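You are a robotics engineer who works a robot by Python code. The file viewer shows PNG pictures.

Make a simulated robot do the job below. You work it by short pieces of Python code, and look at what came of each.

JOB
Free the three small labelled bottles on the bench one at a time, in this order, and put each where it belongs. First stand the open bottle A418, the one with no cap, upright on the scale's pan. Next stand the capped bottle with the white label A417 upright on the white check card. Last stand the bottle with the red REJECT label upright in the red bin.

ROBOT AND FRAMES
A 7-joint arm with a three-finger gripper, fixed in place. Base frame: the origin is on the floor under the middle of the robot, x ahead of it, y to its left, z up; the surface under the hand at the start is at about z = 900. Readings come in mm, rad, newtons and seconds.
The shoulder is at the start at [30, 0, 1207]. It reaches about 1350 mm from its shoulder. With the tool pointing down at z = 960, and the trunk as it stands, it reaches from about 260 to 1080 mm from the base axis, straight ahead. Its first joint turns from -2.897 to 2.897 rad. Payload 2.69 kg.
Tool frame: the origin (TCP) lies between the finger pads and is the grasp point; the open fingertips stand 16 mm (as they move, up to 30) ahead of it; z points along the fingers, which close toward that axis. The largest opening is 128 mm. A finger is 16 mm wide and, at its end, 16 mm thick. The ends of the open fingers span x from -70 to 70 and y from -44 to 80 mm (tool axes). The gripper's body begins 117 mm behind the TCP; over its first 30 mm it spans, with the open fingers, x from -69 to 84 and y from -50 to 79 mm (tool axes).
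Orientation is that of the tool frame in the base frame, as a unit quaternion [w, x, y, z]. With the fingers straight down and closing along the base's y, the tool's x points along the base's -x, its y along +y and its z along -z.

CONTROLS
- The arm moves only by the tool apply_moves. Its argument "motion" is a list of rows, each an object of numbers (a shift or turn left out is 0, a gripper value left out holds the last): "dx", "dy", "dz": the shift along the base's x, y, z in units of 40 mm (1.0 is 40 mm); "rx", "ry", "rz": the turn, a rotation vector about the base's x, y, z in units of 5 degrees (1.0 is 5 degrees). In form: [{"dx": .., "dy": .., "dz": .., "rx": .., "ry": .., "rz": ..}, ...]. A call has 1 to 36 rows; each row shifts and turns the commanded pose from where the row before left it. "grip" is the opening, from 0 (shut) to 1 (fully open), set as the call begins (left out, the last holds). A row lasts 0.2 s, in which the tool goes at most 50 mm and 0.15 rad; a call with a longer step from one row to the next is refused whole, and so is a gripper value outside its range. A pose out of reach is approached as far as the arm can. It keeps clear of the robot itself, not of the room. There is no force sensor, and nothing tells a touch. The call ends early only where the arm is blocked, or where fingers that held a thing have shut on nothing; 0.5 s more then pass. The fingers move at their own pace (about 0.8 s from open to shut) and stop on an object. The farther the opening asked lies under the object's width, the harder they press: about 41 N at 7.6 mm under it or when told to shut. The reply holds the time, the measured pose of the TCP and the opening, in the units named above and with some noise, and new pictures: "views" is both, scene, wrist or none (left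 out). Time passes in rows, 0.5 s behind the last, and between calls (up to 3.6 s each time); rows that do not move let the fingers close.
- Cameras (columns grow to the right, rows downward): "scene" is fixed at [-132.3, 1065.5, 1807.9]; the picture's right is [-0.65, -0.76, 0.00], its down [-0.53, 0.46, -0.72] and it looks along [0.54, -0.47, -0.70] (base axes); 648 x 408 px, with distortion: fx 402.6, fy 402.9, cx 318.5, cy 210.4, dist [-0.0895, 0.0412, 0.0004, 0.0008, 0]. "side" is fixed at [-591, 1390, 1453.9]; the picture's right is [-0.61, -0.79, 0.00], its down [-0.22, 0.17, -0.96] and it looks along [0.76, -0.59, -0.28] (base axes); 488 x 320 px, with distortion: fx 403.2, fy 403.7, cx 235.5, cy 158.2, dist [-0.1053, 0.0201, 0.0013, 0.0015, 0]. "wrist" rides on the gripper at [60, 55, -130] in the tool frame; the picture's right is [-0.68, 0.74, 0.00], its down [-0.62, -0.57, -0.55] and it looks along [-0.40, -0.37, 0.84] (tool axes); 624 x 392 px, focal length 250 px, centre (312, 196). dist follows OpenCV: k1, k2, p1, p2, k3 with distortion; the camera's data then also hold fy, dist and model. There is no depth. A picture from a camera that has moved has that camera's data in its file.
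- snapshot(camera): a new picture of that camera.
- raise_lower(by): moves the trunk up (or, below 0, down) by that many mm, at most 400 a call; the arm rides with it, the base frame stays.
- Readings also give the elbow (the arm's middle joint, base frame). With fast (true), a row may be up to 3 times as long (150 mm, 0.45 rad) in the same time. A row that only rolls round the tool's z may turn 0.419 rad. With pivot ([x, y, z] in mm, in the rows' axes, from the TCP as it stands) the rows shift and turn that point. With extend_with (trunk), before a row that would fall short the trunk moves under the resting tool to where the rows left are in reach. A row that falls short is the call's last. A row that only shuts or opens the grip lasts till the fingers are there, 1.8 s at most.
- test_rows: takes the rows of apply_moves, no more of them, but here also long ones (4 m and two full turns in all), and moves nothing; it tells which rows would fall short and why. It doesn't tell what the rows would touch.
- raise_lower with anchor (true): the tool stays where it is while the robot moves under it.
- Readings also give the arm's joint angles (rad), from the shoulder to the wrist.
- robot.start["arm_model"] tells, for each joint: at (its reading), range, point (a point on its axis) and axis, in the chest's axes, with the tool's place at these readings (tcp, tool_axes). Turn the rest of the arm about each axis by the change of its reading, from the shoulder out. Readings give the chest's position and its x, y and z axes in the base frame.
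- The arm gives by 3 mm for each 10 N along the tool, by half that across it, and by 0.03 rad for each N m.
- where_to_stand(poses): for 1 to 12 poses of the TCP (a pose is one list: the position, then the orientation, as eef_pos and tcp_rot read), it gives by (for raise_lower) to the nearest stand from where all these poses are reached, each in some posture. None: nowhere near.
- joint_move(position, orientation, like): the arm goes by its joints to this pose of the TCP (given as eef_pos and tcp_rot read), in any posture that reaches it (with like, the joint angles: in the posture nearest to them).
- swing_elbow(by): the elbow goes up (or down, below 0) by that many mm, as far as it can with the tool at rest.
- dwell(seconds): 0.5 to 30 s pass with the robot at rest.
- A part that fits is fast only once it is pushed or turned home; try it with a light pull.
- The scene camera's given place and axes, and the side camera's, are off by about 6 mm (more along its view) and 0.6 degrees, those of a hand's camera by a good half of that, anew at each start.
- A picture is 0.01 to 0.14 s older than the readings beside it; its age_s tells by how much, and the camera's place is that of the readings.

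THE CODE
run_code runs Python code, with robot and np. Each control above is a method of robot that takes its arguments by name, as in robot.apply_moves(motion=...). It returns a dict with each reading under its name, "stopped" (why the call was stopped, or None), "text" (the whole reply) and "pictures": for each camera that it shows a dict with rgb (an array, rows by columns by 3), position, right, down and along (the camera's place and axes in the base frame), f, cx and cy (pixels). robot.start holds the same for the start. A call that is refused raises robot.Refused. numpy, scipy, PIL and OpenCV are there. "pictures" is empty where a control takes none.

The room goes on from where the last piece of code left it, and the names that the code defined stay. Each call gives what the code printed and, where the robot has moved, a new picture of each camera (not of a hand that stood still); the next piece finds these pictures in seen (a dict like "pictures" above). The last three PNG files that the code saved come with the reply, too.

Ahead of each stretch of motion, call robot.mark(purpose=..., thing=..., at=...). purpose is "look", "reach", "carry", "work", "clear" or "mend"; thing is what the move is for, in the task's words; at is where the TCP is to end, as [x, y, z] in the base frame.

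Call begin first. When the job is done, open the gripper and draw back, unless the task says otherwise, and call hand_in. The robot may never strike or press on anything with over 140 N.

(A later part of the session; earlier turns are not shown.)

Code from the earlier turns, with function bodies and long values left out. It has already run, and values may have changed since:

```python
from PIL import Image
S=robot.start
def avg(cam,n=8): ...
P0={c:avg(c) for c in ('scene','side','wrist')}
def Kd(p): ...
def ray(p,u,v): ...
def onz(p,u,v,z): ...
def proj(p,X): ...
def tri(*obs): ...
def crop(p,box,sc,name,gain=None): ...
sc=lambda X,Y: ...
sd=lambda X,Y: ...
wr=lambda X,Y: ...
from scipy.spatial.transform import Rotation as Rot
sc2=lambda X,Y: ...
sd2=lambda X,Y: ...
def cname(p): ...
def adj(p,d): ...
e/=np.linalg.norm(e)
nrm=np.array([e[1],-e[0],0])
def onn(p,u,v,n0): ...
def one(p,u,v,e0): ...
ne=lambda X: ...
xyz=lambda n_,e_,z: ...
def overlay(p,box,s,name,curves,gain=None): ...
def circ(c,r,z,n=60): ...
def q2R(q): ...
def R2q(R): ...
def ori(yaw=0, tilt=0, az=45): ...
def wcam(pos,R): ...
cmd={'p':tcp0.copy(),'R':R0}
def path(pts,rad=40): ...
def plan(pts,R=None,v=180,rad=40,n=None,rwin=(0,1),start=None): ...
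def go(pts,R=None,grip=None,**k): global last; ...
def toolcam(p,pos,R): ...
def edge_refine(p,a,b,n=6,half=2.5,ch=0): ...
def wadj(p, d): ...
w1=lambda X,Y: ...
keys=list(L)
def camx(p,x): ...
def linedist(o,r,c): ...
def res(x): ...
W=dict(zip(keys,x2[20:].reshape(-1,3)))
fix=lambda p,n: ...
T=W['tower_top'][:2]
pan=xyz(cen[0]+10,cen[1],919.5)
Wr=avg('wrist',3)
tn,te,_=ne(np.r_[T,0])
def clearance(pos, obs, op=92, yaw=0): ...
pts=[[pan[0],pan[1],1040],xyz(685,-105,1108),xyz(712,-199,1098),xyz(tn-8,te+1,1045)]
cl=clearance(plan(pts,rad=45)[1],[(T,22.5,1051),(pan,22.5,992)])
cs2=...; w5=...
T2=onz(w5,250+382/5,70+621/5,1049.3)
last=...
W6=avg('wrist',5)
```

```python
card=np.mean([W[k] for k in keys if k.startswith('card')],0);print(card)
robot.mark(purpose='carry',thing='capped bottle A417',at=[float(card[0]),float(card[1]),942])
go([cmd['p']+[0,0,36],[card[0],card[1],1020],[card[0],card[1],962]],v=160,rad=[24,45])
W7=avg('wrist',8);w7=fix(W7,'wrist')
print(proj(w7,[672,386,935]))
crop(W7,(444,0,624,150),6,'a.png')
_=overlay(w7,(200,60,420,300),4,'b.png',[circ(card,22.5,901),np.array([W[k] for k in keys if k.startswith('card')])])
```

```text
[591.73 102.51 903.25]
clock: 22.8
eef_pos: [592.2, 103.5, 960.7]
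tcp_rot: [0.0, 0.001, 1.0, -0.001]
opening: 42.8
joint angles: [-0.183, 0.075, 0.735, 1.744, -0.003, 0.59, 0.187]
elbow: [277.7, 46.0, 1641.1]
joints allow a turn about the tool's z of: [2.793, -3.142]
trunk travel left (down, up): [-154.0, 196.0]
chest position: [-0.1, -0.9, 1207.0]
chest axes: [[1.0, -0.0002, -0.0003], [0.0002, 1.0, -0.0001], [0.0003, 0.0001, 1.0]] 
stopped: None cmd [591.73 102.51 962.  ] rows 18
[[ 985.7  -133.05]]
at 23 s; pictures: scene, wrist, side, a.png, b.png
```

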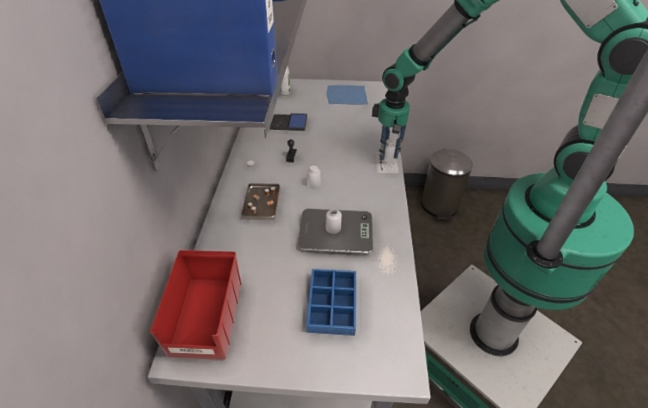

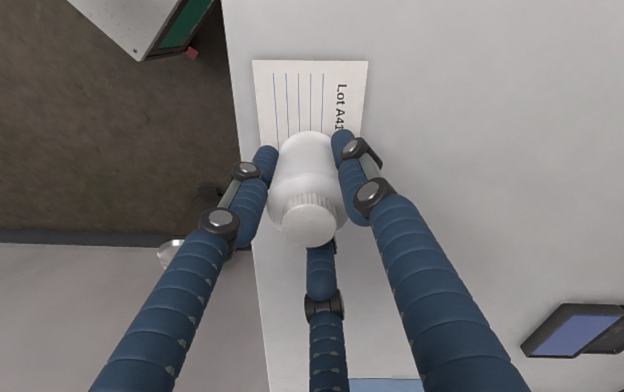

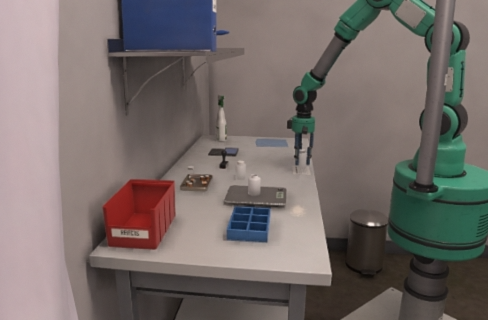

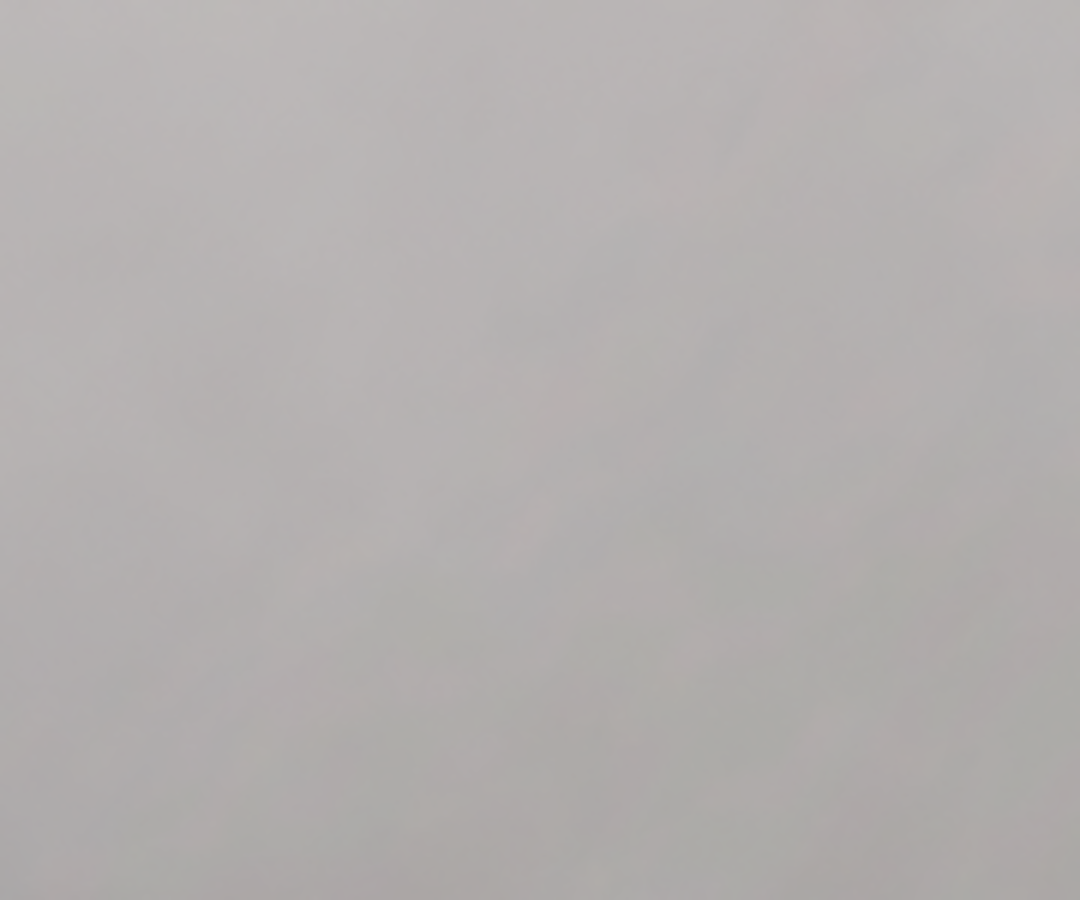

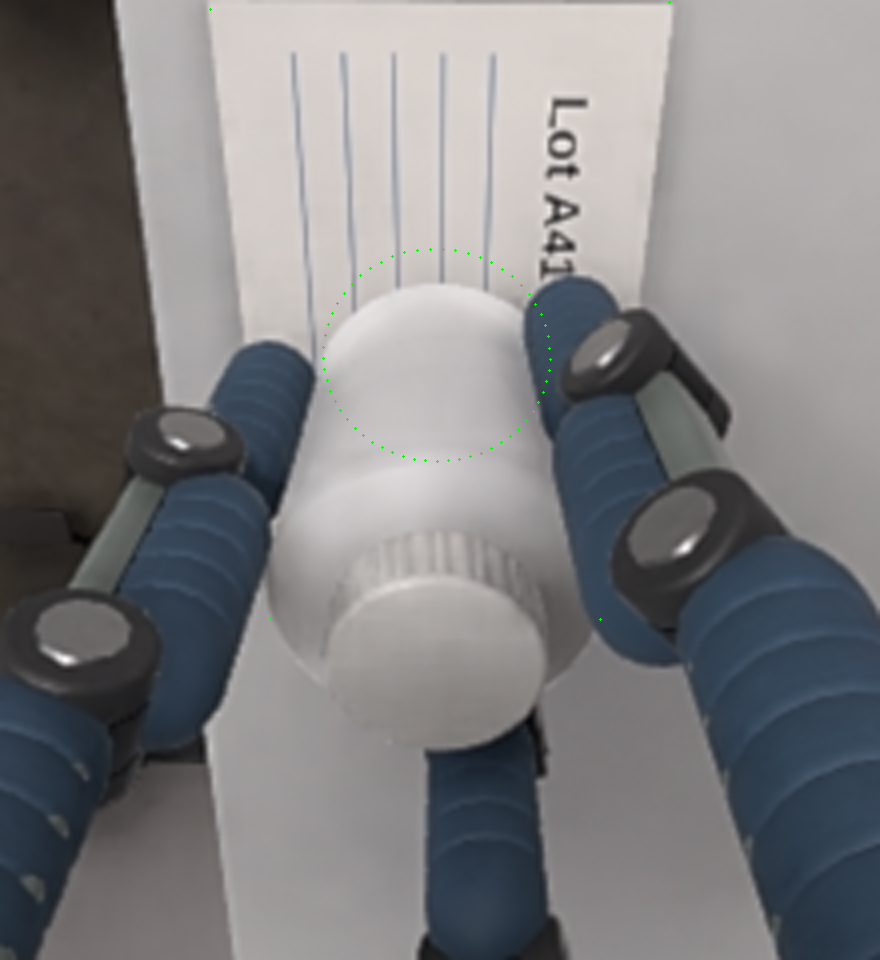

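```python
w0=fix(P0['wrist'],'wrist');a=np.radians(272)
for z in range(905,1115,10):
    u,v=proj(w0,[T[0]+22*np.cos(a),T[1]+22*np.sin(a),z])[0]
    q=w0['rgb'][int(v)-1:int(v)+2,int(u)-1:int(u)+2];print(z,round((q[...,0]-q[...,1]).max(),1),end='; ')
robot.mark(purpose='carry',thing='capped bottle A417',at=[float(card[0]),float(card[1]),942])
go([[card[0],card[1],941.8]],n=5)
W8=avg('wrist',6)
_=overlay(fix(W8,'wrist'),(200,40,420,280),4,'b.png',[circ(last['eef_pos'],22.5,904)])
crop(avg('side',8),(275,130,330,190),14,'a.png')
```

```text
905 2.6; 915 4.9; 925 7.8; 935 8.0; 945 8.0; 955 7.4; 965 5.2; 975 4.1; 985 4.1; 995 3.5; 1005 3.5; 1015 4.0; 1025 3.8; 1035 3.6; 1045 3.5; 1055 3.4; 1065 3.1; 1075 3.9; 1085 3.6; 1095 4.0; 1105 4.0; clock: 24.0
eef_pos: [592.2, 101.7, 942.3]
tcp_rot: [0.0, 0.001, 1.0, 0.0]
opening: 42.8
joint angles: [-0.18, 0.098, 0.749, 1.735, 0.0, 0.559, 0.18]
elbow: [289.9, 46.4, 1632.1]
joints allow a turn about the tool's z of: [2.793, -3.142]
trunk travel left (down, up): [-154.0, 196.0]
chest position: [-0.4, -1.0, 1207.0]
chest axes: [[1.0, -0.0002, 0.0], [0.0002, 1.0, 0.0], [0.0, 0.0, 1.0]] 
stopped: None cmd [591.73 102.51 941.8 ] rows 5
at 24 s; pictures: scene, wrist, side, b.png, a.png
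```

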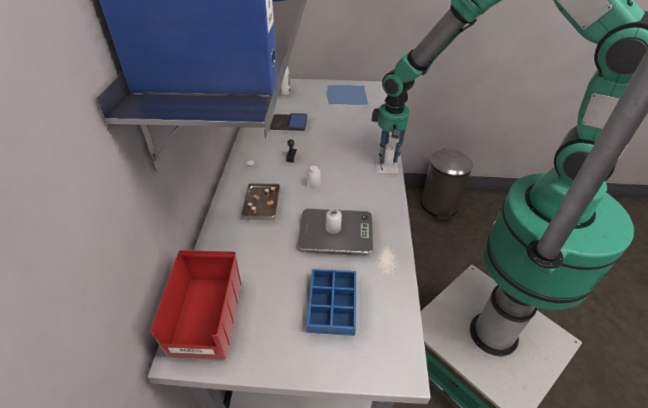

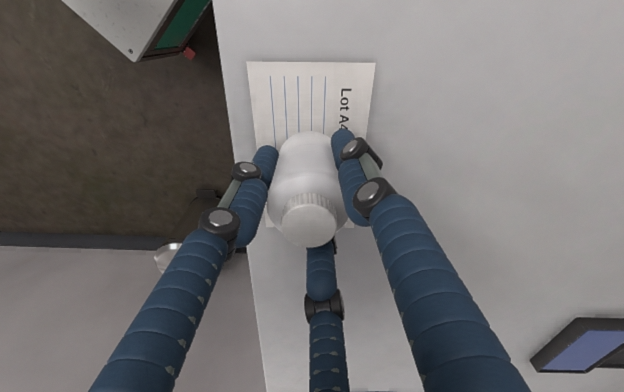

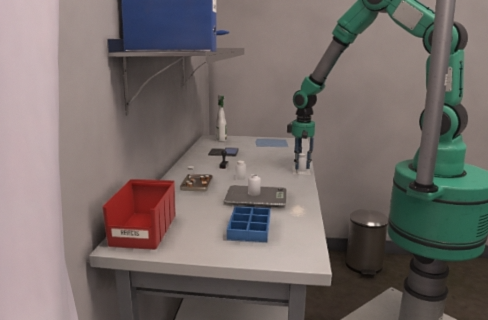

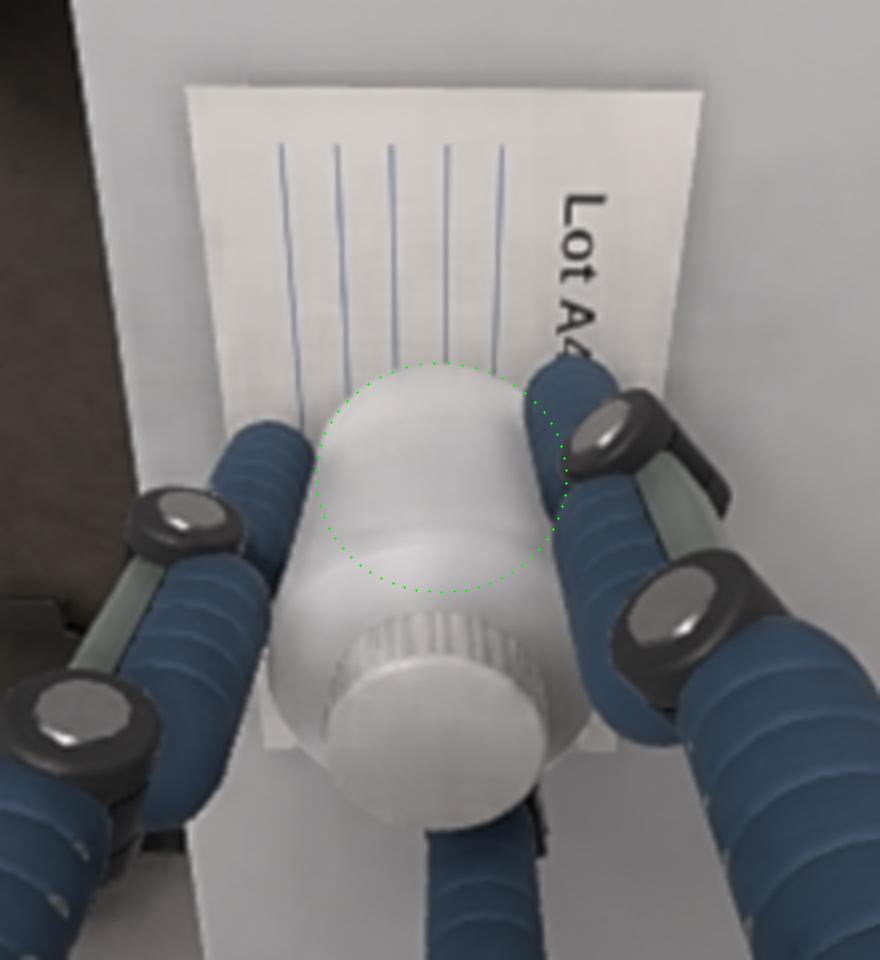

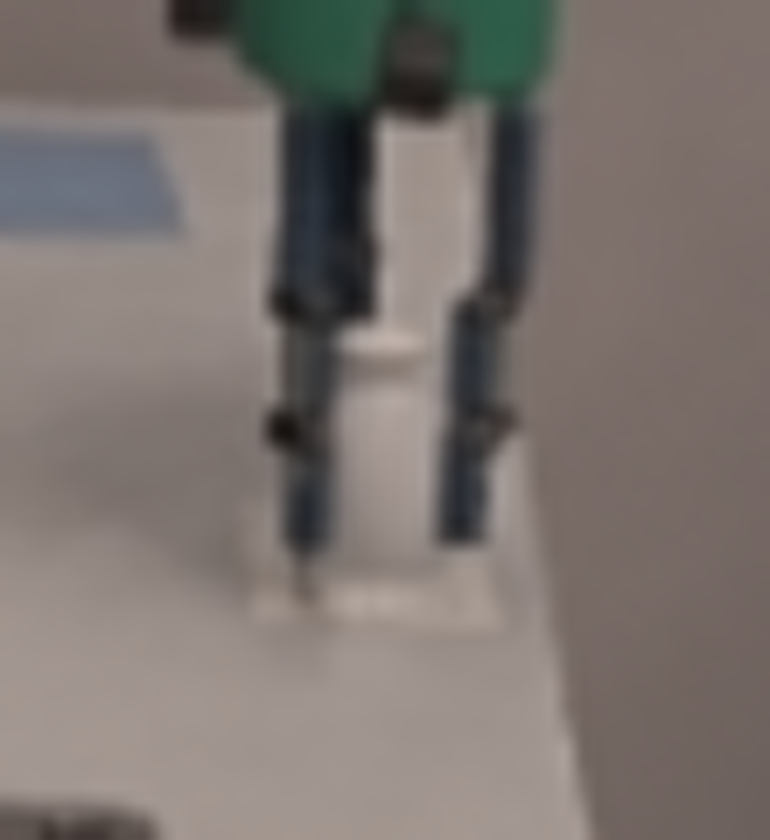

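```python
robot.mark(purpose='clear',thing='capped bottle A417',at=[float(card[0]),float(card[1]),942])
last=robot.apply_moves(motion=[{}],grip=0.72);print(last['opening'],last['eef_pos'])
Wr=avg('wrist',3);_=overlay(fix(Wr,'wrist'),(200,40,420,280),3,'a.png',[circ(card,13.5,975)])
ud=(T-card[:2])/np.linalg.norm(T-card[:2])
pts=[[card[0],card[1],1040],np.r_[T-85*ud,1015]]
print(clearance(plan(pts,rad=55)[1],[(card,22.5,976)]))
if last['opening']>85:
    robot.mark(purpose='reach',thing='bottle with the red REJECT label',at=[672,386,944])
    go(pts,ori(45),rad=55,v=170,rwin=(0.25,1),n=15)
    W9=avg('wrist',8);w9=fix(W9,'wrist')
    cs3=[circ(T,22.5,z) for z in (904,960)]+[circ(T,13.5,975)]
    _=overlay(w9,(330,90,500,260),6,'b.png',cs3)
```

```text
91.6 [593.2, 102.7, 941.7]
([np.float64(20.6)], 'shelf', np.float64(112.0))
clock: 28.8
eef_pos: [648.5, 303.8, 1013.8]
tcp_rot: [-0.001, -0.382, 0.924, 0.0]
opening: 91.6
joint angles: [-0.457, 0.232, 0.613, 1.517, -0.002, 0.782, -0.326]
elbow: [299.9, 130.6, 1623.2]
joints allow a turn about the tool's z of: [3.316, -2.618]
trunk travel left (down, up): [-154.0, 196.0]
chest position: [-0.3, -0.8, 1207.0]
chest axes: [[1.0, -0.0002, -0.0001], [0.0002, 1.0, -0.0002], [0.0001, 0.0002, 1.0]] 
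stopped: None cmd [ 648.67  303.98 1015.  ] rows 15
at 29 s; pictures: scene, wrist, side, a.png, b.png
```

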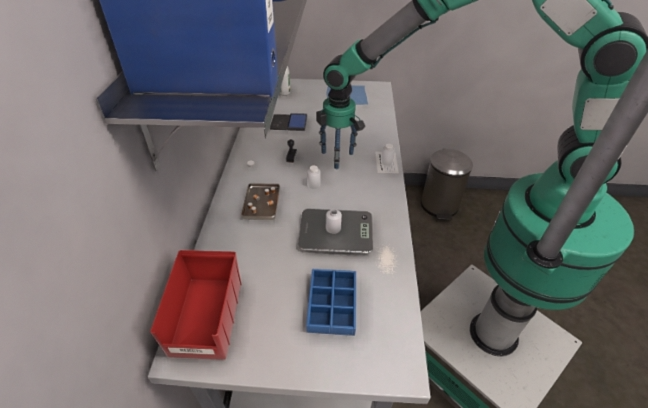

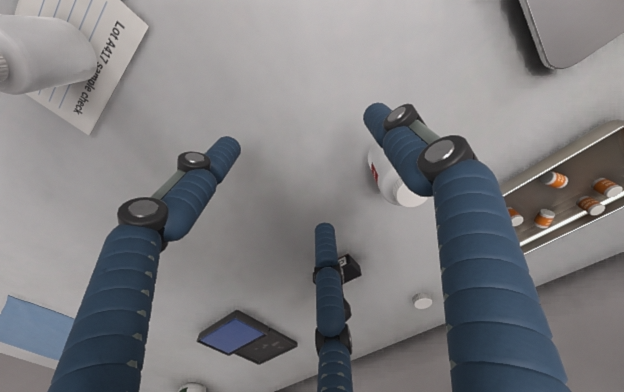

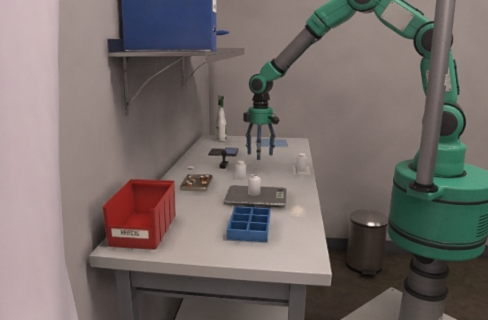

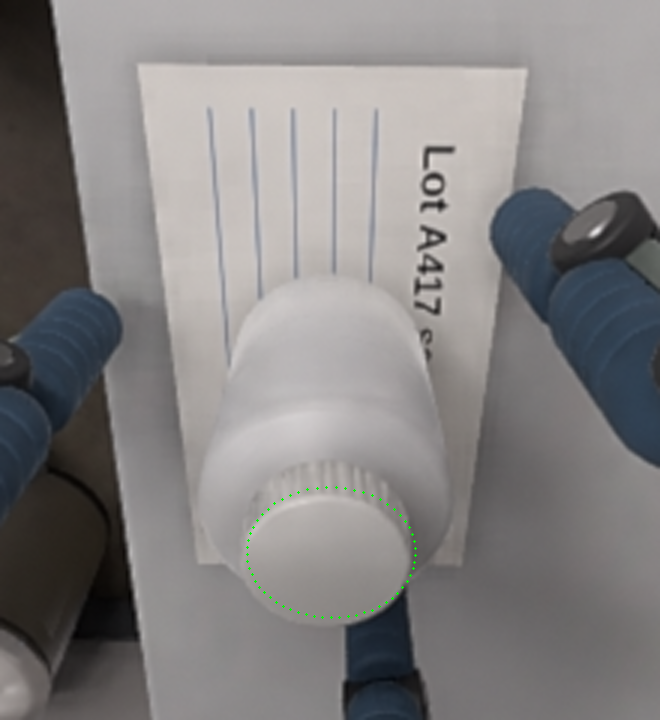

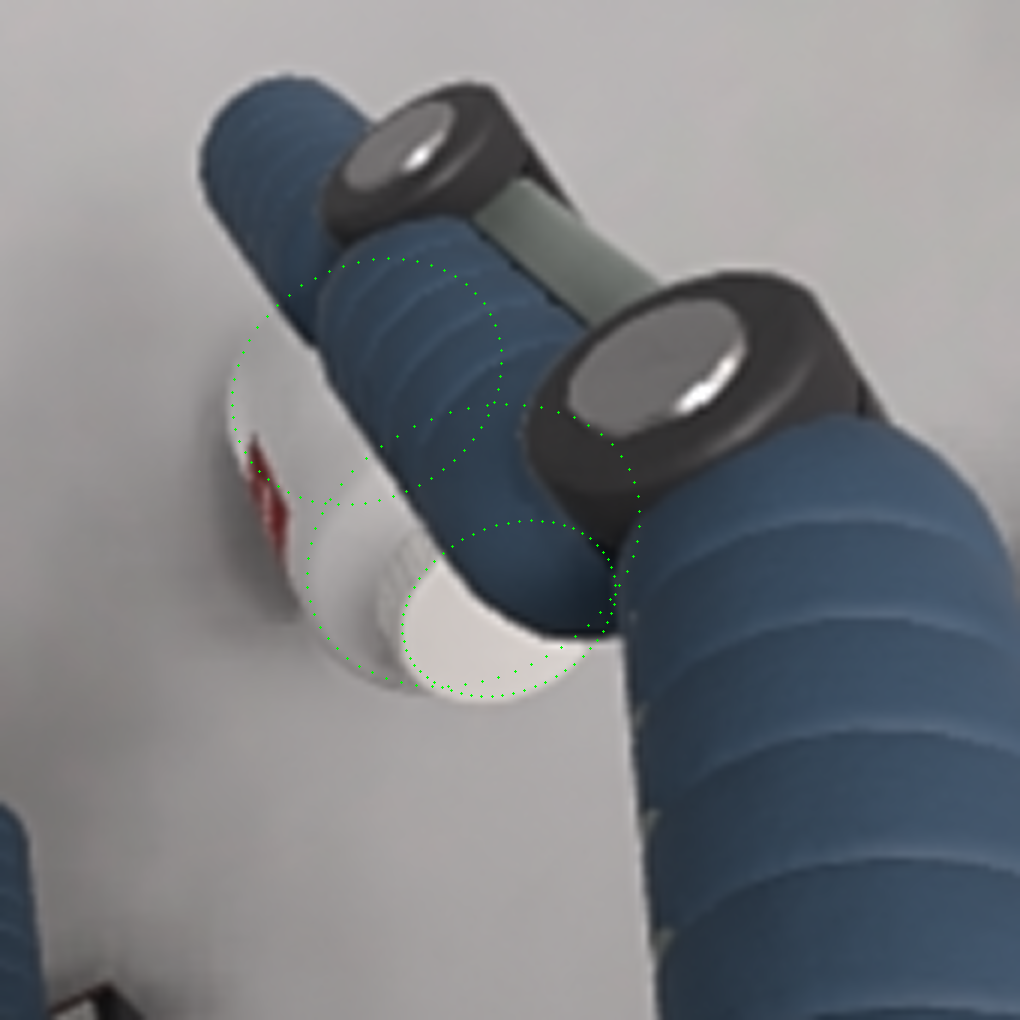

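```python
pts=[np.r_[T-10*ud,990],[672,385.8,946]]
print(clearance(plan(pts,rad=35)[1],[(T,22.5,976)],yaw=45))
robot.mark(purpose='reach',thing='bottle with the red REJECT label',at=[672,386,946])
go(pts,rad=35,v=130)
if np.linalg.norm(np.array(last['eef_pos'][:2])-T)<2.5:
    last=robot.apply_moves(motion=[{}],grip=0.30);print(last['opening'],last['eef_pos'])
G3=np.array(last['eef_pos'])
sC=fix(avg('scene',12),'scene');dC=fix(avg('side',12),'side')
crop(sC,(140,240,260,370),9,'a.png')
crop(dC,(95,170,185,255),12,'b.png')
```

```text
([np.float64(15.9)], 'shelf', np.float64(99.1))
clock: 30.6
eef_pos: [672.1, 387.0, 946.3]
tcp_rot: [-0.001, -0.382, 0.924, 0.0]
opening: 91.6
joint angles: [-0.543, 0.414, 0.604, 1.37, -0.002, 0.757, -0.239]
elbow: [346.1, 189.6, 1563.7]
joints allow a turn about the tool's z of: [3.142, -2.618]
trunk travel left (down, up): [-154.0, 196.0]
chest position: [-0.2, -0.9, 1207.0]
chest axes: [[1.0, -0.0002, -0.0002], [0.0002, 1.0, -0.0001], [0.0002, 0.0001, 1.0]] 
stopped: None cmd [672.  385.8 946. ] rows 7
43.9 [672.0, 386.8, 946.2]
at 32 s; pictures: scene, wrist, side, a.png, b.png
```

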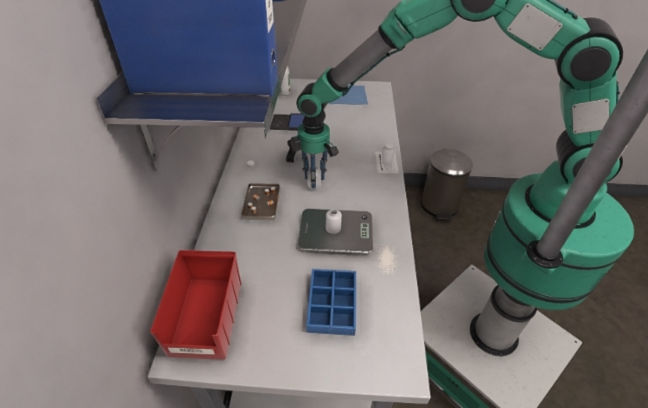

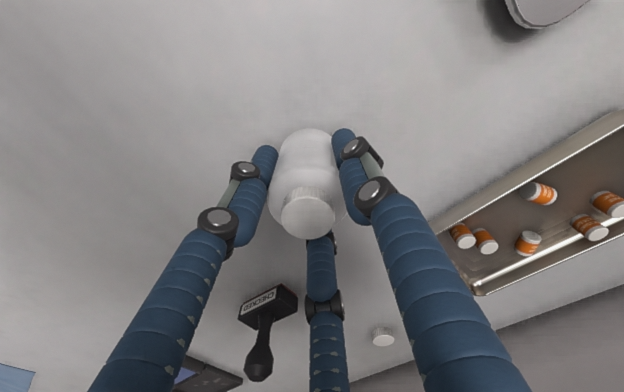

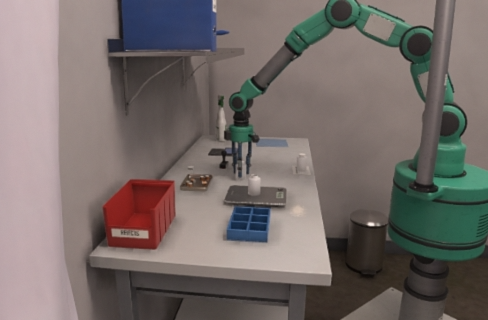

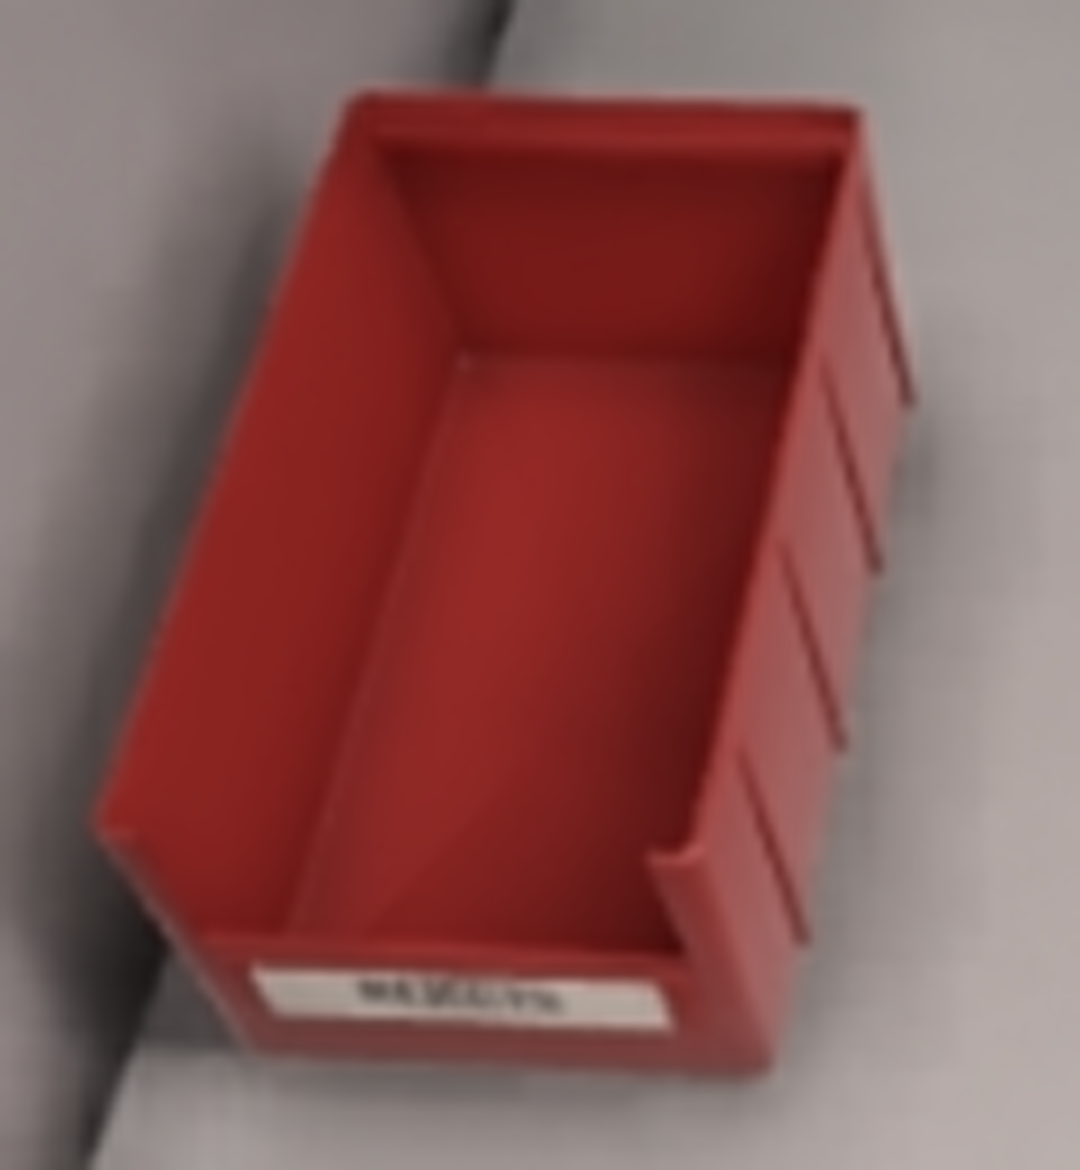

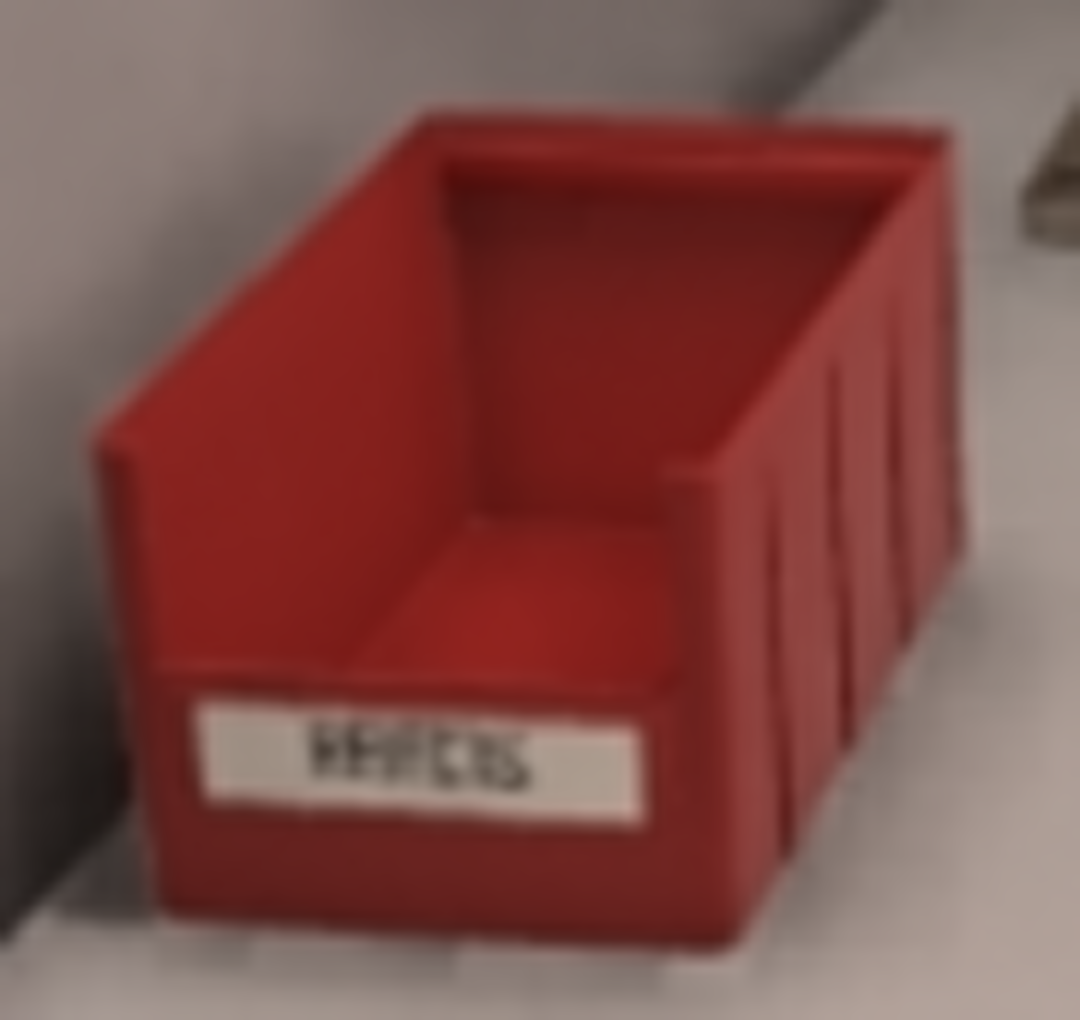

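```python
AM=S['arm_model'];Pt=np.array(AM['point']);Ax=np.array(AM['axis']);Ax/=np.linalg.norm(Ax,axis=1)[:,None];q_at=np.array(AM['at'])
def fk(q,chest=np.array([-0.3,-0.9,1207])):
    R=np.eye(3);t=np.zeros(3);P=[];A=[]
    for i in range(7):
        P.append(R@Pt[i]+t);A.append(R@Ax[i])
        Ri=Rot.from_rotvec(Ax[i]*(q[i]-q_at[i])).as_matrix()
        t=t+R@(Pt[i]-Ri@Pt[i]);R=R@Ri
    return np.array(P)+chest,np.array(A),R@np.array(AM['tcp'])+t+chest,R@np.array(AM['tool_axes']).T
def ik(q,p,R):
    q=q.copy()
    for _ in range(60):
        P,A,tp,tR=fk(q);er=np.r_[(p-tp)/1000,Rot.from_matrix(R.as_matrix()@tR.T).as_rotvec()]
        if np.linalg.norm(er)<2e-4: break
        J=np.vstack([np.cross(A,(tp-P)/1000).T,A.T]);er*=min(1,0.01/np.linalg.norm(er))
        q+=J.T@np.linalg.solve(J@J.T+1e-5*np.eye(6),er)
    return q
qn=np.array(last['joint angles'])
print('check',ik(np.array([-0.18,0.098,0.749,1.735,0,0.559,0.18]),G3,ori(45)),qn,fk(qn)[2])
boxes=[((796,-720,1395),(800,249,1430)),((796,-720,1416),(1094,249,1430)),((792,70,1430),(1080,165,1760)),((850,120,1220),(1094,160,1420))]
def armclear(q):
    P,A,tp,tR=fk(q);m=1e9
    segs=[(P[3],P[4],50),(P[4],P[5],36),(P[5]+(P[4]-P[5])*0.27,P[5],45),(P[5]-A[5]*25,P[5]+A[5]*25,42),(P[2],P[3],55)]
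    for a,b,r_ in segs:
        X=a+np.linspace(0,1,40)[:,None]*(b-a);X=np.c_[X@nrm,X@e,X[:,2]]
        for lo,hi in boxes: m=min(m,np.linalg.norm(X-np.clip(X,lo,hi),axis=1).min()-r_)
    return m
for tgt in ((780,300,1090),(800,360,1090),(850,380,1090),(900,380,1090),(900,400,1090),(975,370,1090),(975,390,1090),(975,380,1020),(975,360,1020),(975,355,950),(975,335,950)):
    q=qn.copy();X=xyz(*tgt)
    for t in np.linspace(0,1,12): q=ik(q,G3+(X-G3)*t,ori(45))
    d=(X-cmd['p'])/40
    print(tgt,q[1:4],round(armclear(q)),robot.test_rows(motion=[dict(dx=float(d[0]),dy=float(d[1]),dz=float(d[2]))])['text'])
bc=lambda a,b,c,d:ne(tri((sC,140+a/9,240+b/9),(dC,95+c/12,170+d/12))[0])
print('floor corner',bc(466,360,474,520),'label',bc(250,962,193,703),bc(676,1032,644,824),'lip',bc(450,940,410,675))
```

```text
check [-0.46  0.3   0.67  1.49  0.    0.69 -0.1 ] [-0.54  0.41  0.6   1.37 -0.    0.76 -0.24] [671.26 385.72 945.82]
(780, 300, 1090) [0.45 0.45 1.2 ] -4 every row is in reach
(800, 360, 1090) [0.55 0.4  1.09] 51 every row is in reach
(850, 380, 1090) [0.69 0.33 0.94] 51 every row is in reach
(900, 380, 1090) [0.83 0.26 0.79] 40 every row is in reach
(900, 400, 1090) [0.86 0.24 0.76] 55 every row is in reach
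(975, 370, 1090) [1.12 0.08 0.48] 8 every row is in reach
(975, 390, 1090) [1.18 0.05 0.43] 23 every row is in reach
(975, 380, 1020) [1.15 0.12 0.5 ] 36 every row is in reach
(975, 360, 1020) [1.11 0.15 0.55] 22 every row is in reach
(975, 355, 950) [1.14 0.18 0.56] 62 every row is in reach
(975, 335, 950) [1.11 0.21 0.6 ] 55 every row is in reach
floor corner [1051.25  228.21  908.26] label [1030.06  450.99  961.21] [923.71 449.   938.37] lip [978.38 444.36 969.18]
at 32 s; pictures: scene, wrist, side
```

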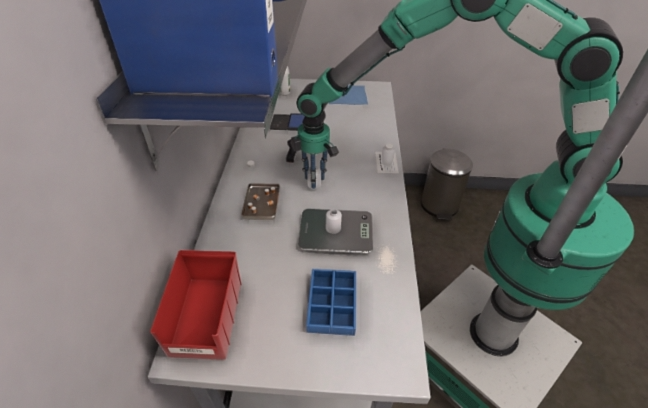

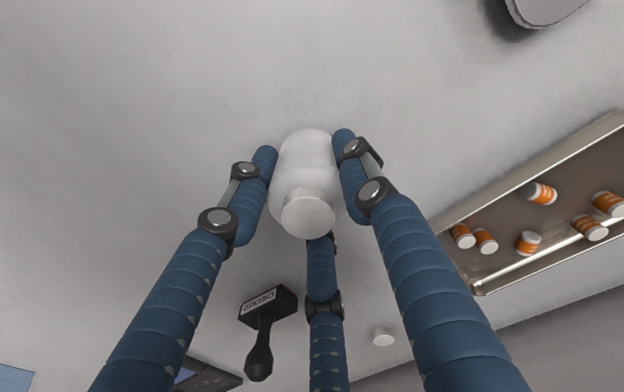

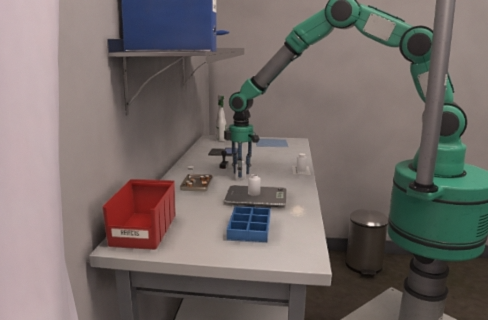

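```python
def check(pts,**k):
    rows,pos,R=plan(pts,**k);q=np.array(last['joint angles'])
    for p_ in pos:
        q=ik(q,p_,R);n_=ne(p_)
        dh=np.linalg.norm(p_[:2]-pan[:2])-22.5-40;dv=p_[2]-46-991
        print(n_.round(),'arm',round(armclear(q)),'A418',round(np.hypot(max(dh,0),max(dv,0))),'foot over rim',round(p_[2]-46-1026),q[1:4])
    print(max(np.linalg.norm(np.diff(pos,axis=0),axis=1)),robot.test_rows(motion=rows)['text'])
pts=[cmd['p']+[0,0,75],xyz(752,10,1052),xyz(755,290,1062),xyz(835,408,1095),xyz(976,400,1090)]
check(pts,rad=[55,80,80,70],v=190)
```

```text
[ 748. -201.  946.] arm 104 A418 168 foot over rim -126 [0.41 0.6  1.37]
[ 748. -201.  948.] arm 103 A418 168 foot over rim -124 [0.41 0.6  1.37]
[ 748. -201.  955.] arm 99 A418 168 foot over rim -117 [0.4  0.6  1.37]
[ 748. -201.  965.] arm 93 A418 168 foot over rim -107 [0.39 0.59 1.38]
[ 748. -200.  979.] arm 84 A418 167 foot over rim -93 [0.38 0.59 1.38]
[ 749. -196.  996.] arm 73 A418 163 foot over rim -76 [0.36 0.58 1.38]
[ 749. -184. 1013.] arm 62 A418 152 foot over rim -59 [0.34 0.57 1.39]
[ 749. -164. 1025.] arm 53 A418 133 foot over rim -47 [0.33 0.56 1.4 ]
[ 749. -138. 1030.] arm 49 A418 110 foot over rim -42 [0.31 0.56 1.41]
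[ 750. -110. 1034.] arm 46 A418 86 foot over rim -38 [0.3  0.56 1.42]
[ 750.  -79. 1039.] arm 42 A418 61 foot over rim -33 [0.29 0.56 1.42]
[ 751.  -47. 1043.] arm 39 A418 39 foot over rim -29 [0.29 0.56 1.43]
[ 752.  -14. 1047.] arm 35 A418 24 foot over rim -25 [0.29 0.56 1.43]
[ 752.   21. 1051.] arm 32 A418 22 foot over rim -21 [0.29 0.56 1.42]
[ 752.   57. 1053.] arm 30 A418 31 foot over rim -19 [0.29 0.55 1.42]
[ 753.   94. 1055.] arm 29 A418 52 foot over rim -17 [0.3  0.55 1.4 ]
[ 753.  131. 1056.] arm 27 A418 79 foot over rim -16 [0.31 0.54 1.39]
[ 754.  168. 1058.] arm 26 A418 111 foot over rim -14 [0.33 0.53 1.37]
[ 754.  206. 1059.] arm 24 A418 145 foot over rim -13 [0.35 0.52 1.34]
[ 756.  242. 1061.] arm 21 A418 179 foot over rim -11 [0.38 0.51 1.31]
[ 763.  277. 1064.] arm 14 A418 215 foot over rim -8 [0.41 0.49 1.27]
[ 774.  310. 1070.] arm 19 A418 250 foot over rim -2 [0.46 0.46 1.21]
[ 789.  340. 1076.] arm 37 A418 283 foot over rim 4 [0.52 0.43 1.14]
[ 808.  366. 1083.] arm 55 A418 315 foot over rim 11 [0.58 0.4  1.07]
[ 830.  385. 1089.] arm 62 A418 342 foot over rim 17 [0.65 0.36 0.99]
[ 855.  398. 1092.] arm 66 A418 364 foot over rim 20 [0.73 0.31 0.9 ]
[ 881.  403. 1093.] arm 65 A418 381 foot over rim 21 [0.8  0.27 0.81]
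[ 905.  404. 1093.] arm 57 A418 393 foot over rim 21 [0.88 0.23 0.73]
[ 925.  403. 1092.] arm 48 A418 402 foot over rim 20 [0.95 0.19 0.66]
[ 943.  402. 1091.] arm 42 A418 411 foot over rim 19 [1.02 0.15 0.58]
[ 957.  401. 1091.] arm 36 A418 419 foot over rim 19 [1.09 0.1  0.51]
[ 967.  400. 1090.] arm 33 A418 424 foot over rim 18 [1.15 0.06 0.45]
[ 974.  400. 1090.] arm 31 A418 428 foot over rim 18 [1.2  0.03 0.4 ]
[ 976.  400. 1090.] arm 31 A418 429 foot over rim 18 [1.22 0.02 0.38]
37.325830083371066 every row is in reach
at 32 s; pictures: scene, wrist, side
```

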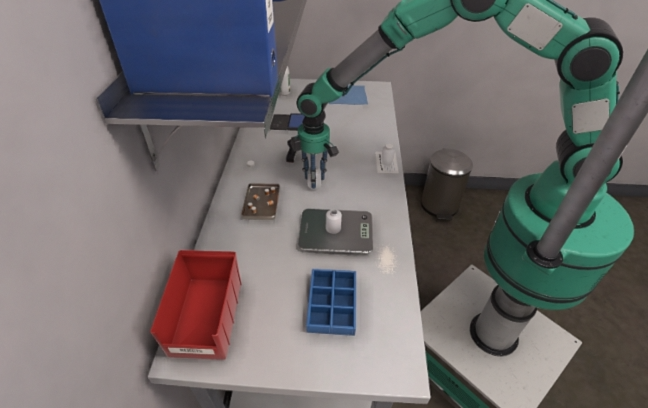

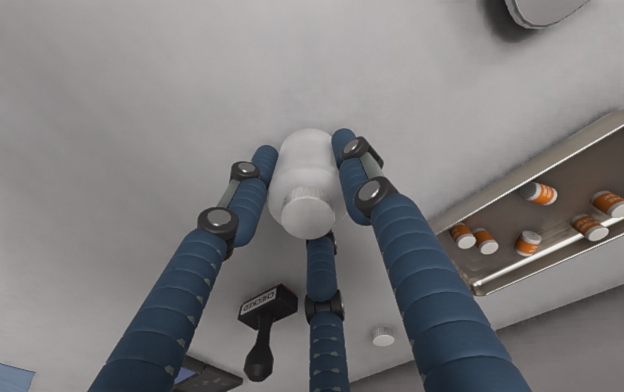

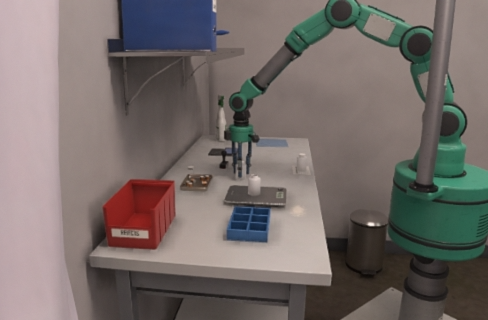

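```python
pts=[cmd['p']+[0,0,85],xyz(722,0,1072),xyz(722,295,1078),xyz(825,410,1096),xyz(976,400,1090)]
rows,pos,R=plan(pts,rad=[60,80,85,70],v=190);q=np.array(last['joint angles']);m=[]
for p_ in pos: q=ik(q,p_,R);m.append(armclear(q))
tt=robot.test_rows(motion=rows)['text'];print(min(m),tt)
if min(m)>28 and tt.startswith('every'):
    robot.mark(purpose='carry',thing='bottle with the red REJECT label',at=[float(v) for v in xyz(978,355,950)])
    go(pts,rad=[60,80,85,70],v=190)
    print(ne(np.array(last['eef_pos'])),armclear(np.array(last['joint angles'])))
    W10=avg('wrist',8);w10=fix(W10,'wrist')
    rim=[W[k] for k in ('bin_far_in','bin_far_out','bin_near_out','bin_near_in','bin_far_in')]
    rimc=[np.linspace(rim[i],rim[i+1],50) for i in range(4)]
    _=overlay(w10,(0,0,624,392),2,'a.png',rimc+[circ(xyz(978,355,0),22.5,905)])
    crop(avg('scene',5),(60,0,400,380),3,'b.png')
```

```text
22.119832722180547 every row is in reach
at 32 s; pictures: scene, wrist, side
```

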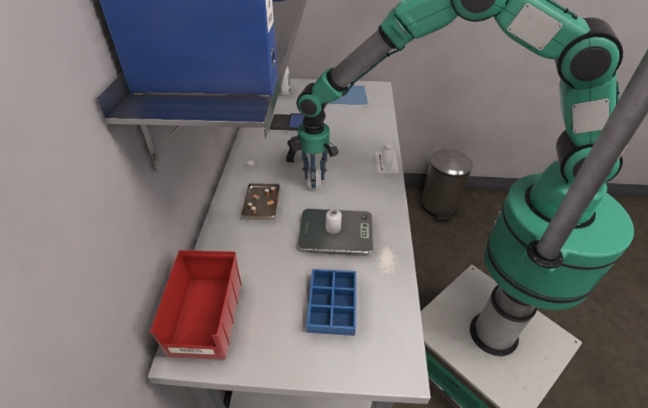

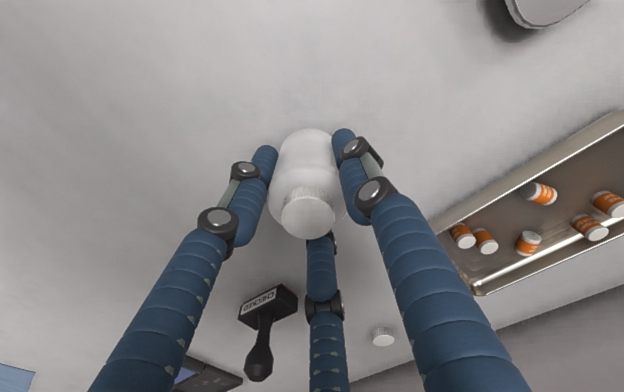

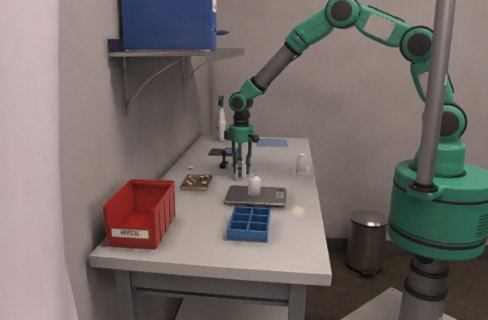

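```python
pts=[cmd['p']+[0,0,85],xyz(718,0,1072),xyz(712,335,1066),xyz(835,412,1098),xyz(976,400,1090)]
kw=dict(rad=[60,80,85,70],v=190)
rows,pos,R=plan(pts,**kw);q=np.array(last['joint angles']);m=[]
for p_ in pos: q=ik(q,p_,R);m.append(armclear(q))
tt=robot.test_rows(motion=rows)['text'];print(np.round(m),tt)
if min(m)>28 and tt.startswith('every'):
    robot.mark(purpose='carry',thing='bottle with the red REJECT label',at=[float(v) for v in xyz(978,355,950)])
    go(pts,**kw)
    print(ne(np.array(last['eef_pos'])),armclear(np.array(last['joint angles'])))
    W10=avg('wrist',8);w10=fix(W10,'wrist')
    rim=[W[k] for k in ('bin_far_in','bin_far_out','bin_near_out','bin_near_in','bin_far_in')]
    rimc=[np.linspace(rim[i],rim[i+1],50) for i in range(4)]
    _=overlay(w10,(0,0,624,392),2,'a.png',rimc+[circ(xyz(978,355,0),22.5,905)])
    crop(avg('scene',5),(60,0,400,380),3,'b.png')
```

```text
[104. 103.  99.  94.  85.  75.  63.  53.  47.  46.  44.  43.  43.  44.
  45.  46.  46.  46.  45.  45.  45.  44.  48.  57.  68.  76.  73.  72.
  66.  57.  49.  42.  36.  33.  31.  31.] every row is in reach
clock: 34.1
eef_pos: [622.6, 424.2, 1043.4]
tcp_rot: [0.001, -0.38, 0.925, -0.003]
opening: 37.8
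joint angles: [-0.625, 0.281, 0.564, 1.438, -0.007, 0.857, -0.154]
elbow: [284.7, 186.0, 1620.7]
joints allow a turn about the tool's z of: [3.142, -2.793]
trunk travel left (down, up): [-154.0, 196.0]
chest position: [-0.2, -0.7, 1207.0]
chest axes: [[1.0, -0.0002, -0.0001], [0.0002, 1.0, -0.0003], [0.0001, 0.0003, 1.0]]
stopped in row 9: the held thing left the tool; the commanded pose is now the measured one 
stopped: stopped in row 9: the held thing left the tool; the commanded pose is now the measured one cmd [ 622.6  424.2 1043.4] rows 35
[ 740.52 -138.6  1043.4 ] 47.240979323247316
at 34 s; pictures: scene, wrist, side, a.png, b.png
```

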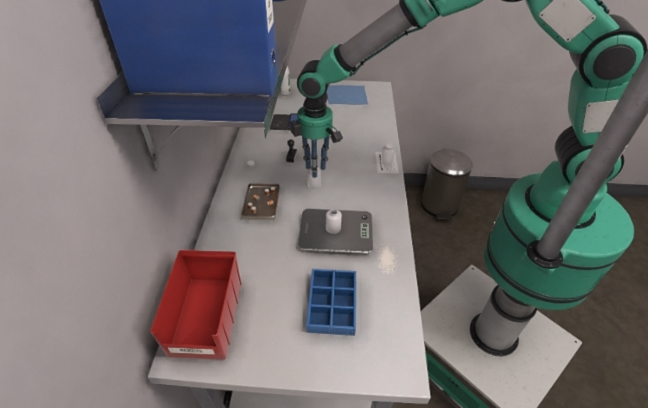

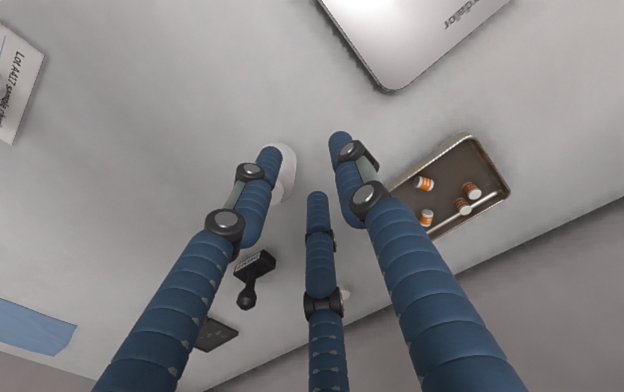

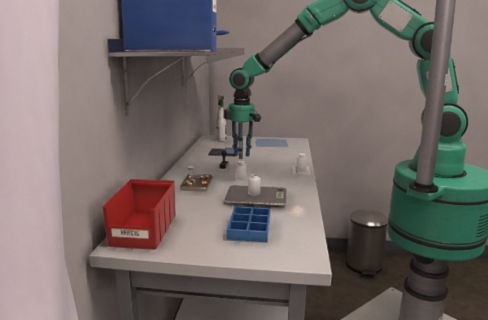

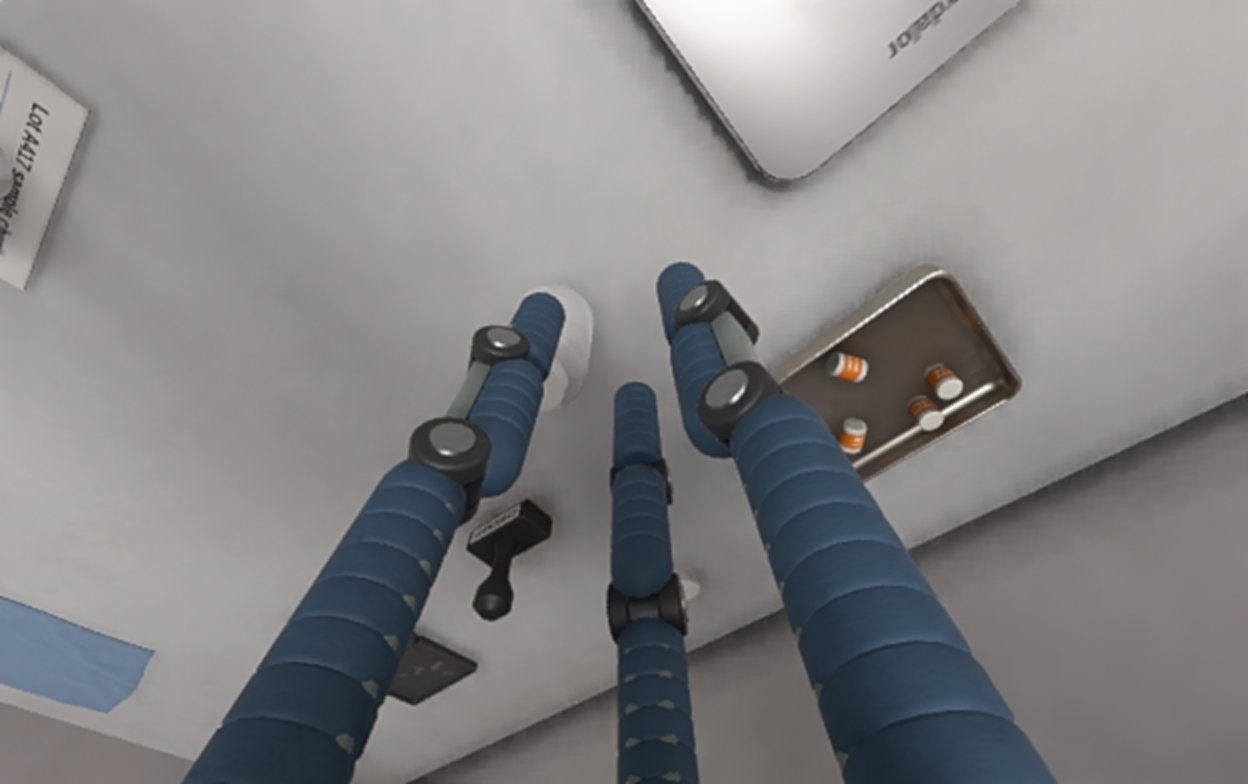

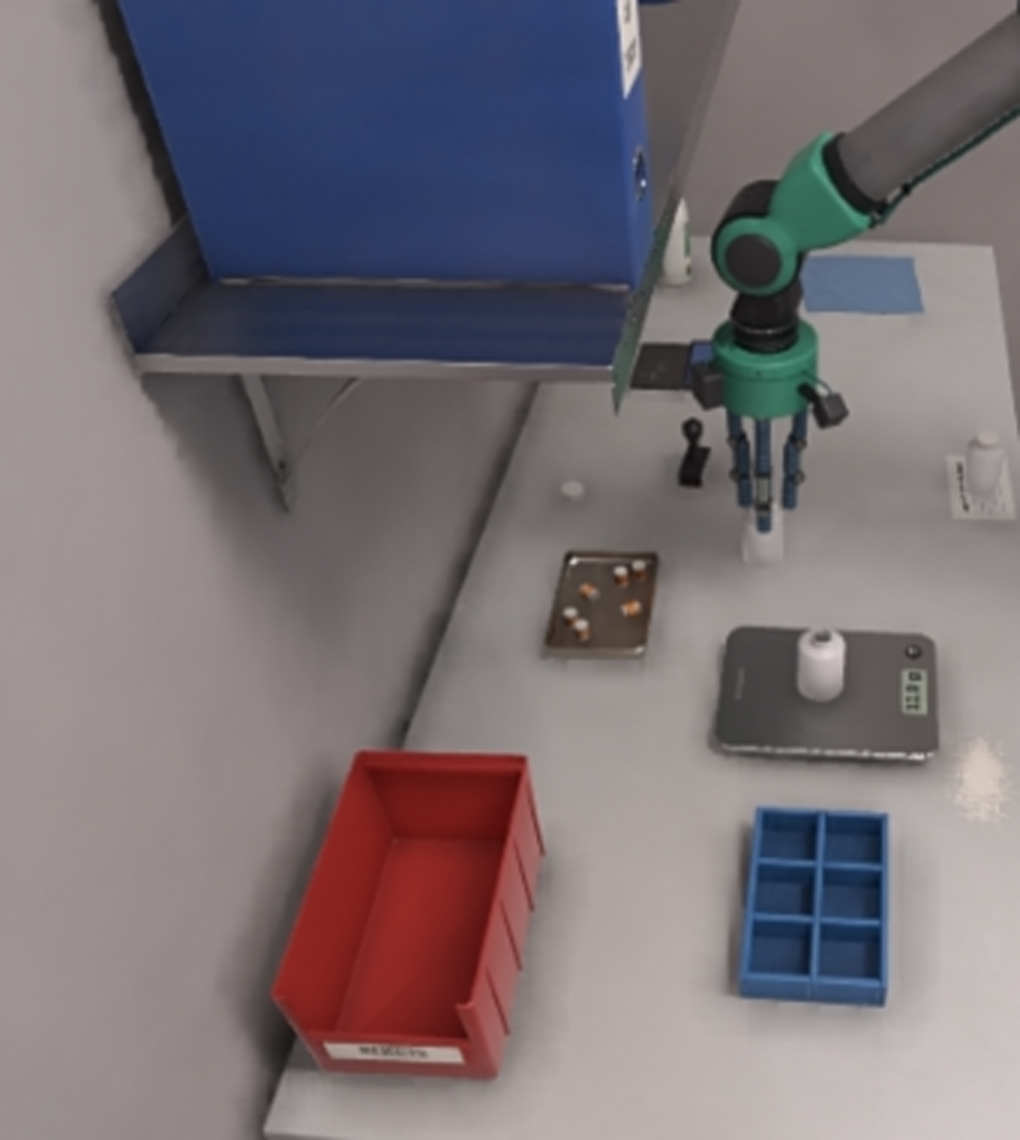

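```python
sC=fix(avg('scene',14),'scene');dC=fix(avg('side',14),'side')
A=np.hstack([overlay(sC,(294,150,334,194),16,'a.png',cs3,(70,220)),overlay(dC,(221,146,261,190),16,'a.png',cs3,(70,220))]);Image.fromarray(A).save('a.png')
_=overlay(w10,(230,120,340,230),9,'b.png',cs3,(80,200))
```

```text
at 34 s; pictures: a.png, b.png
```

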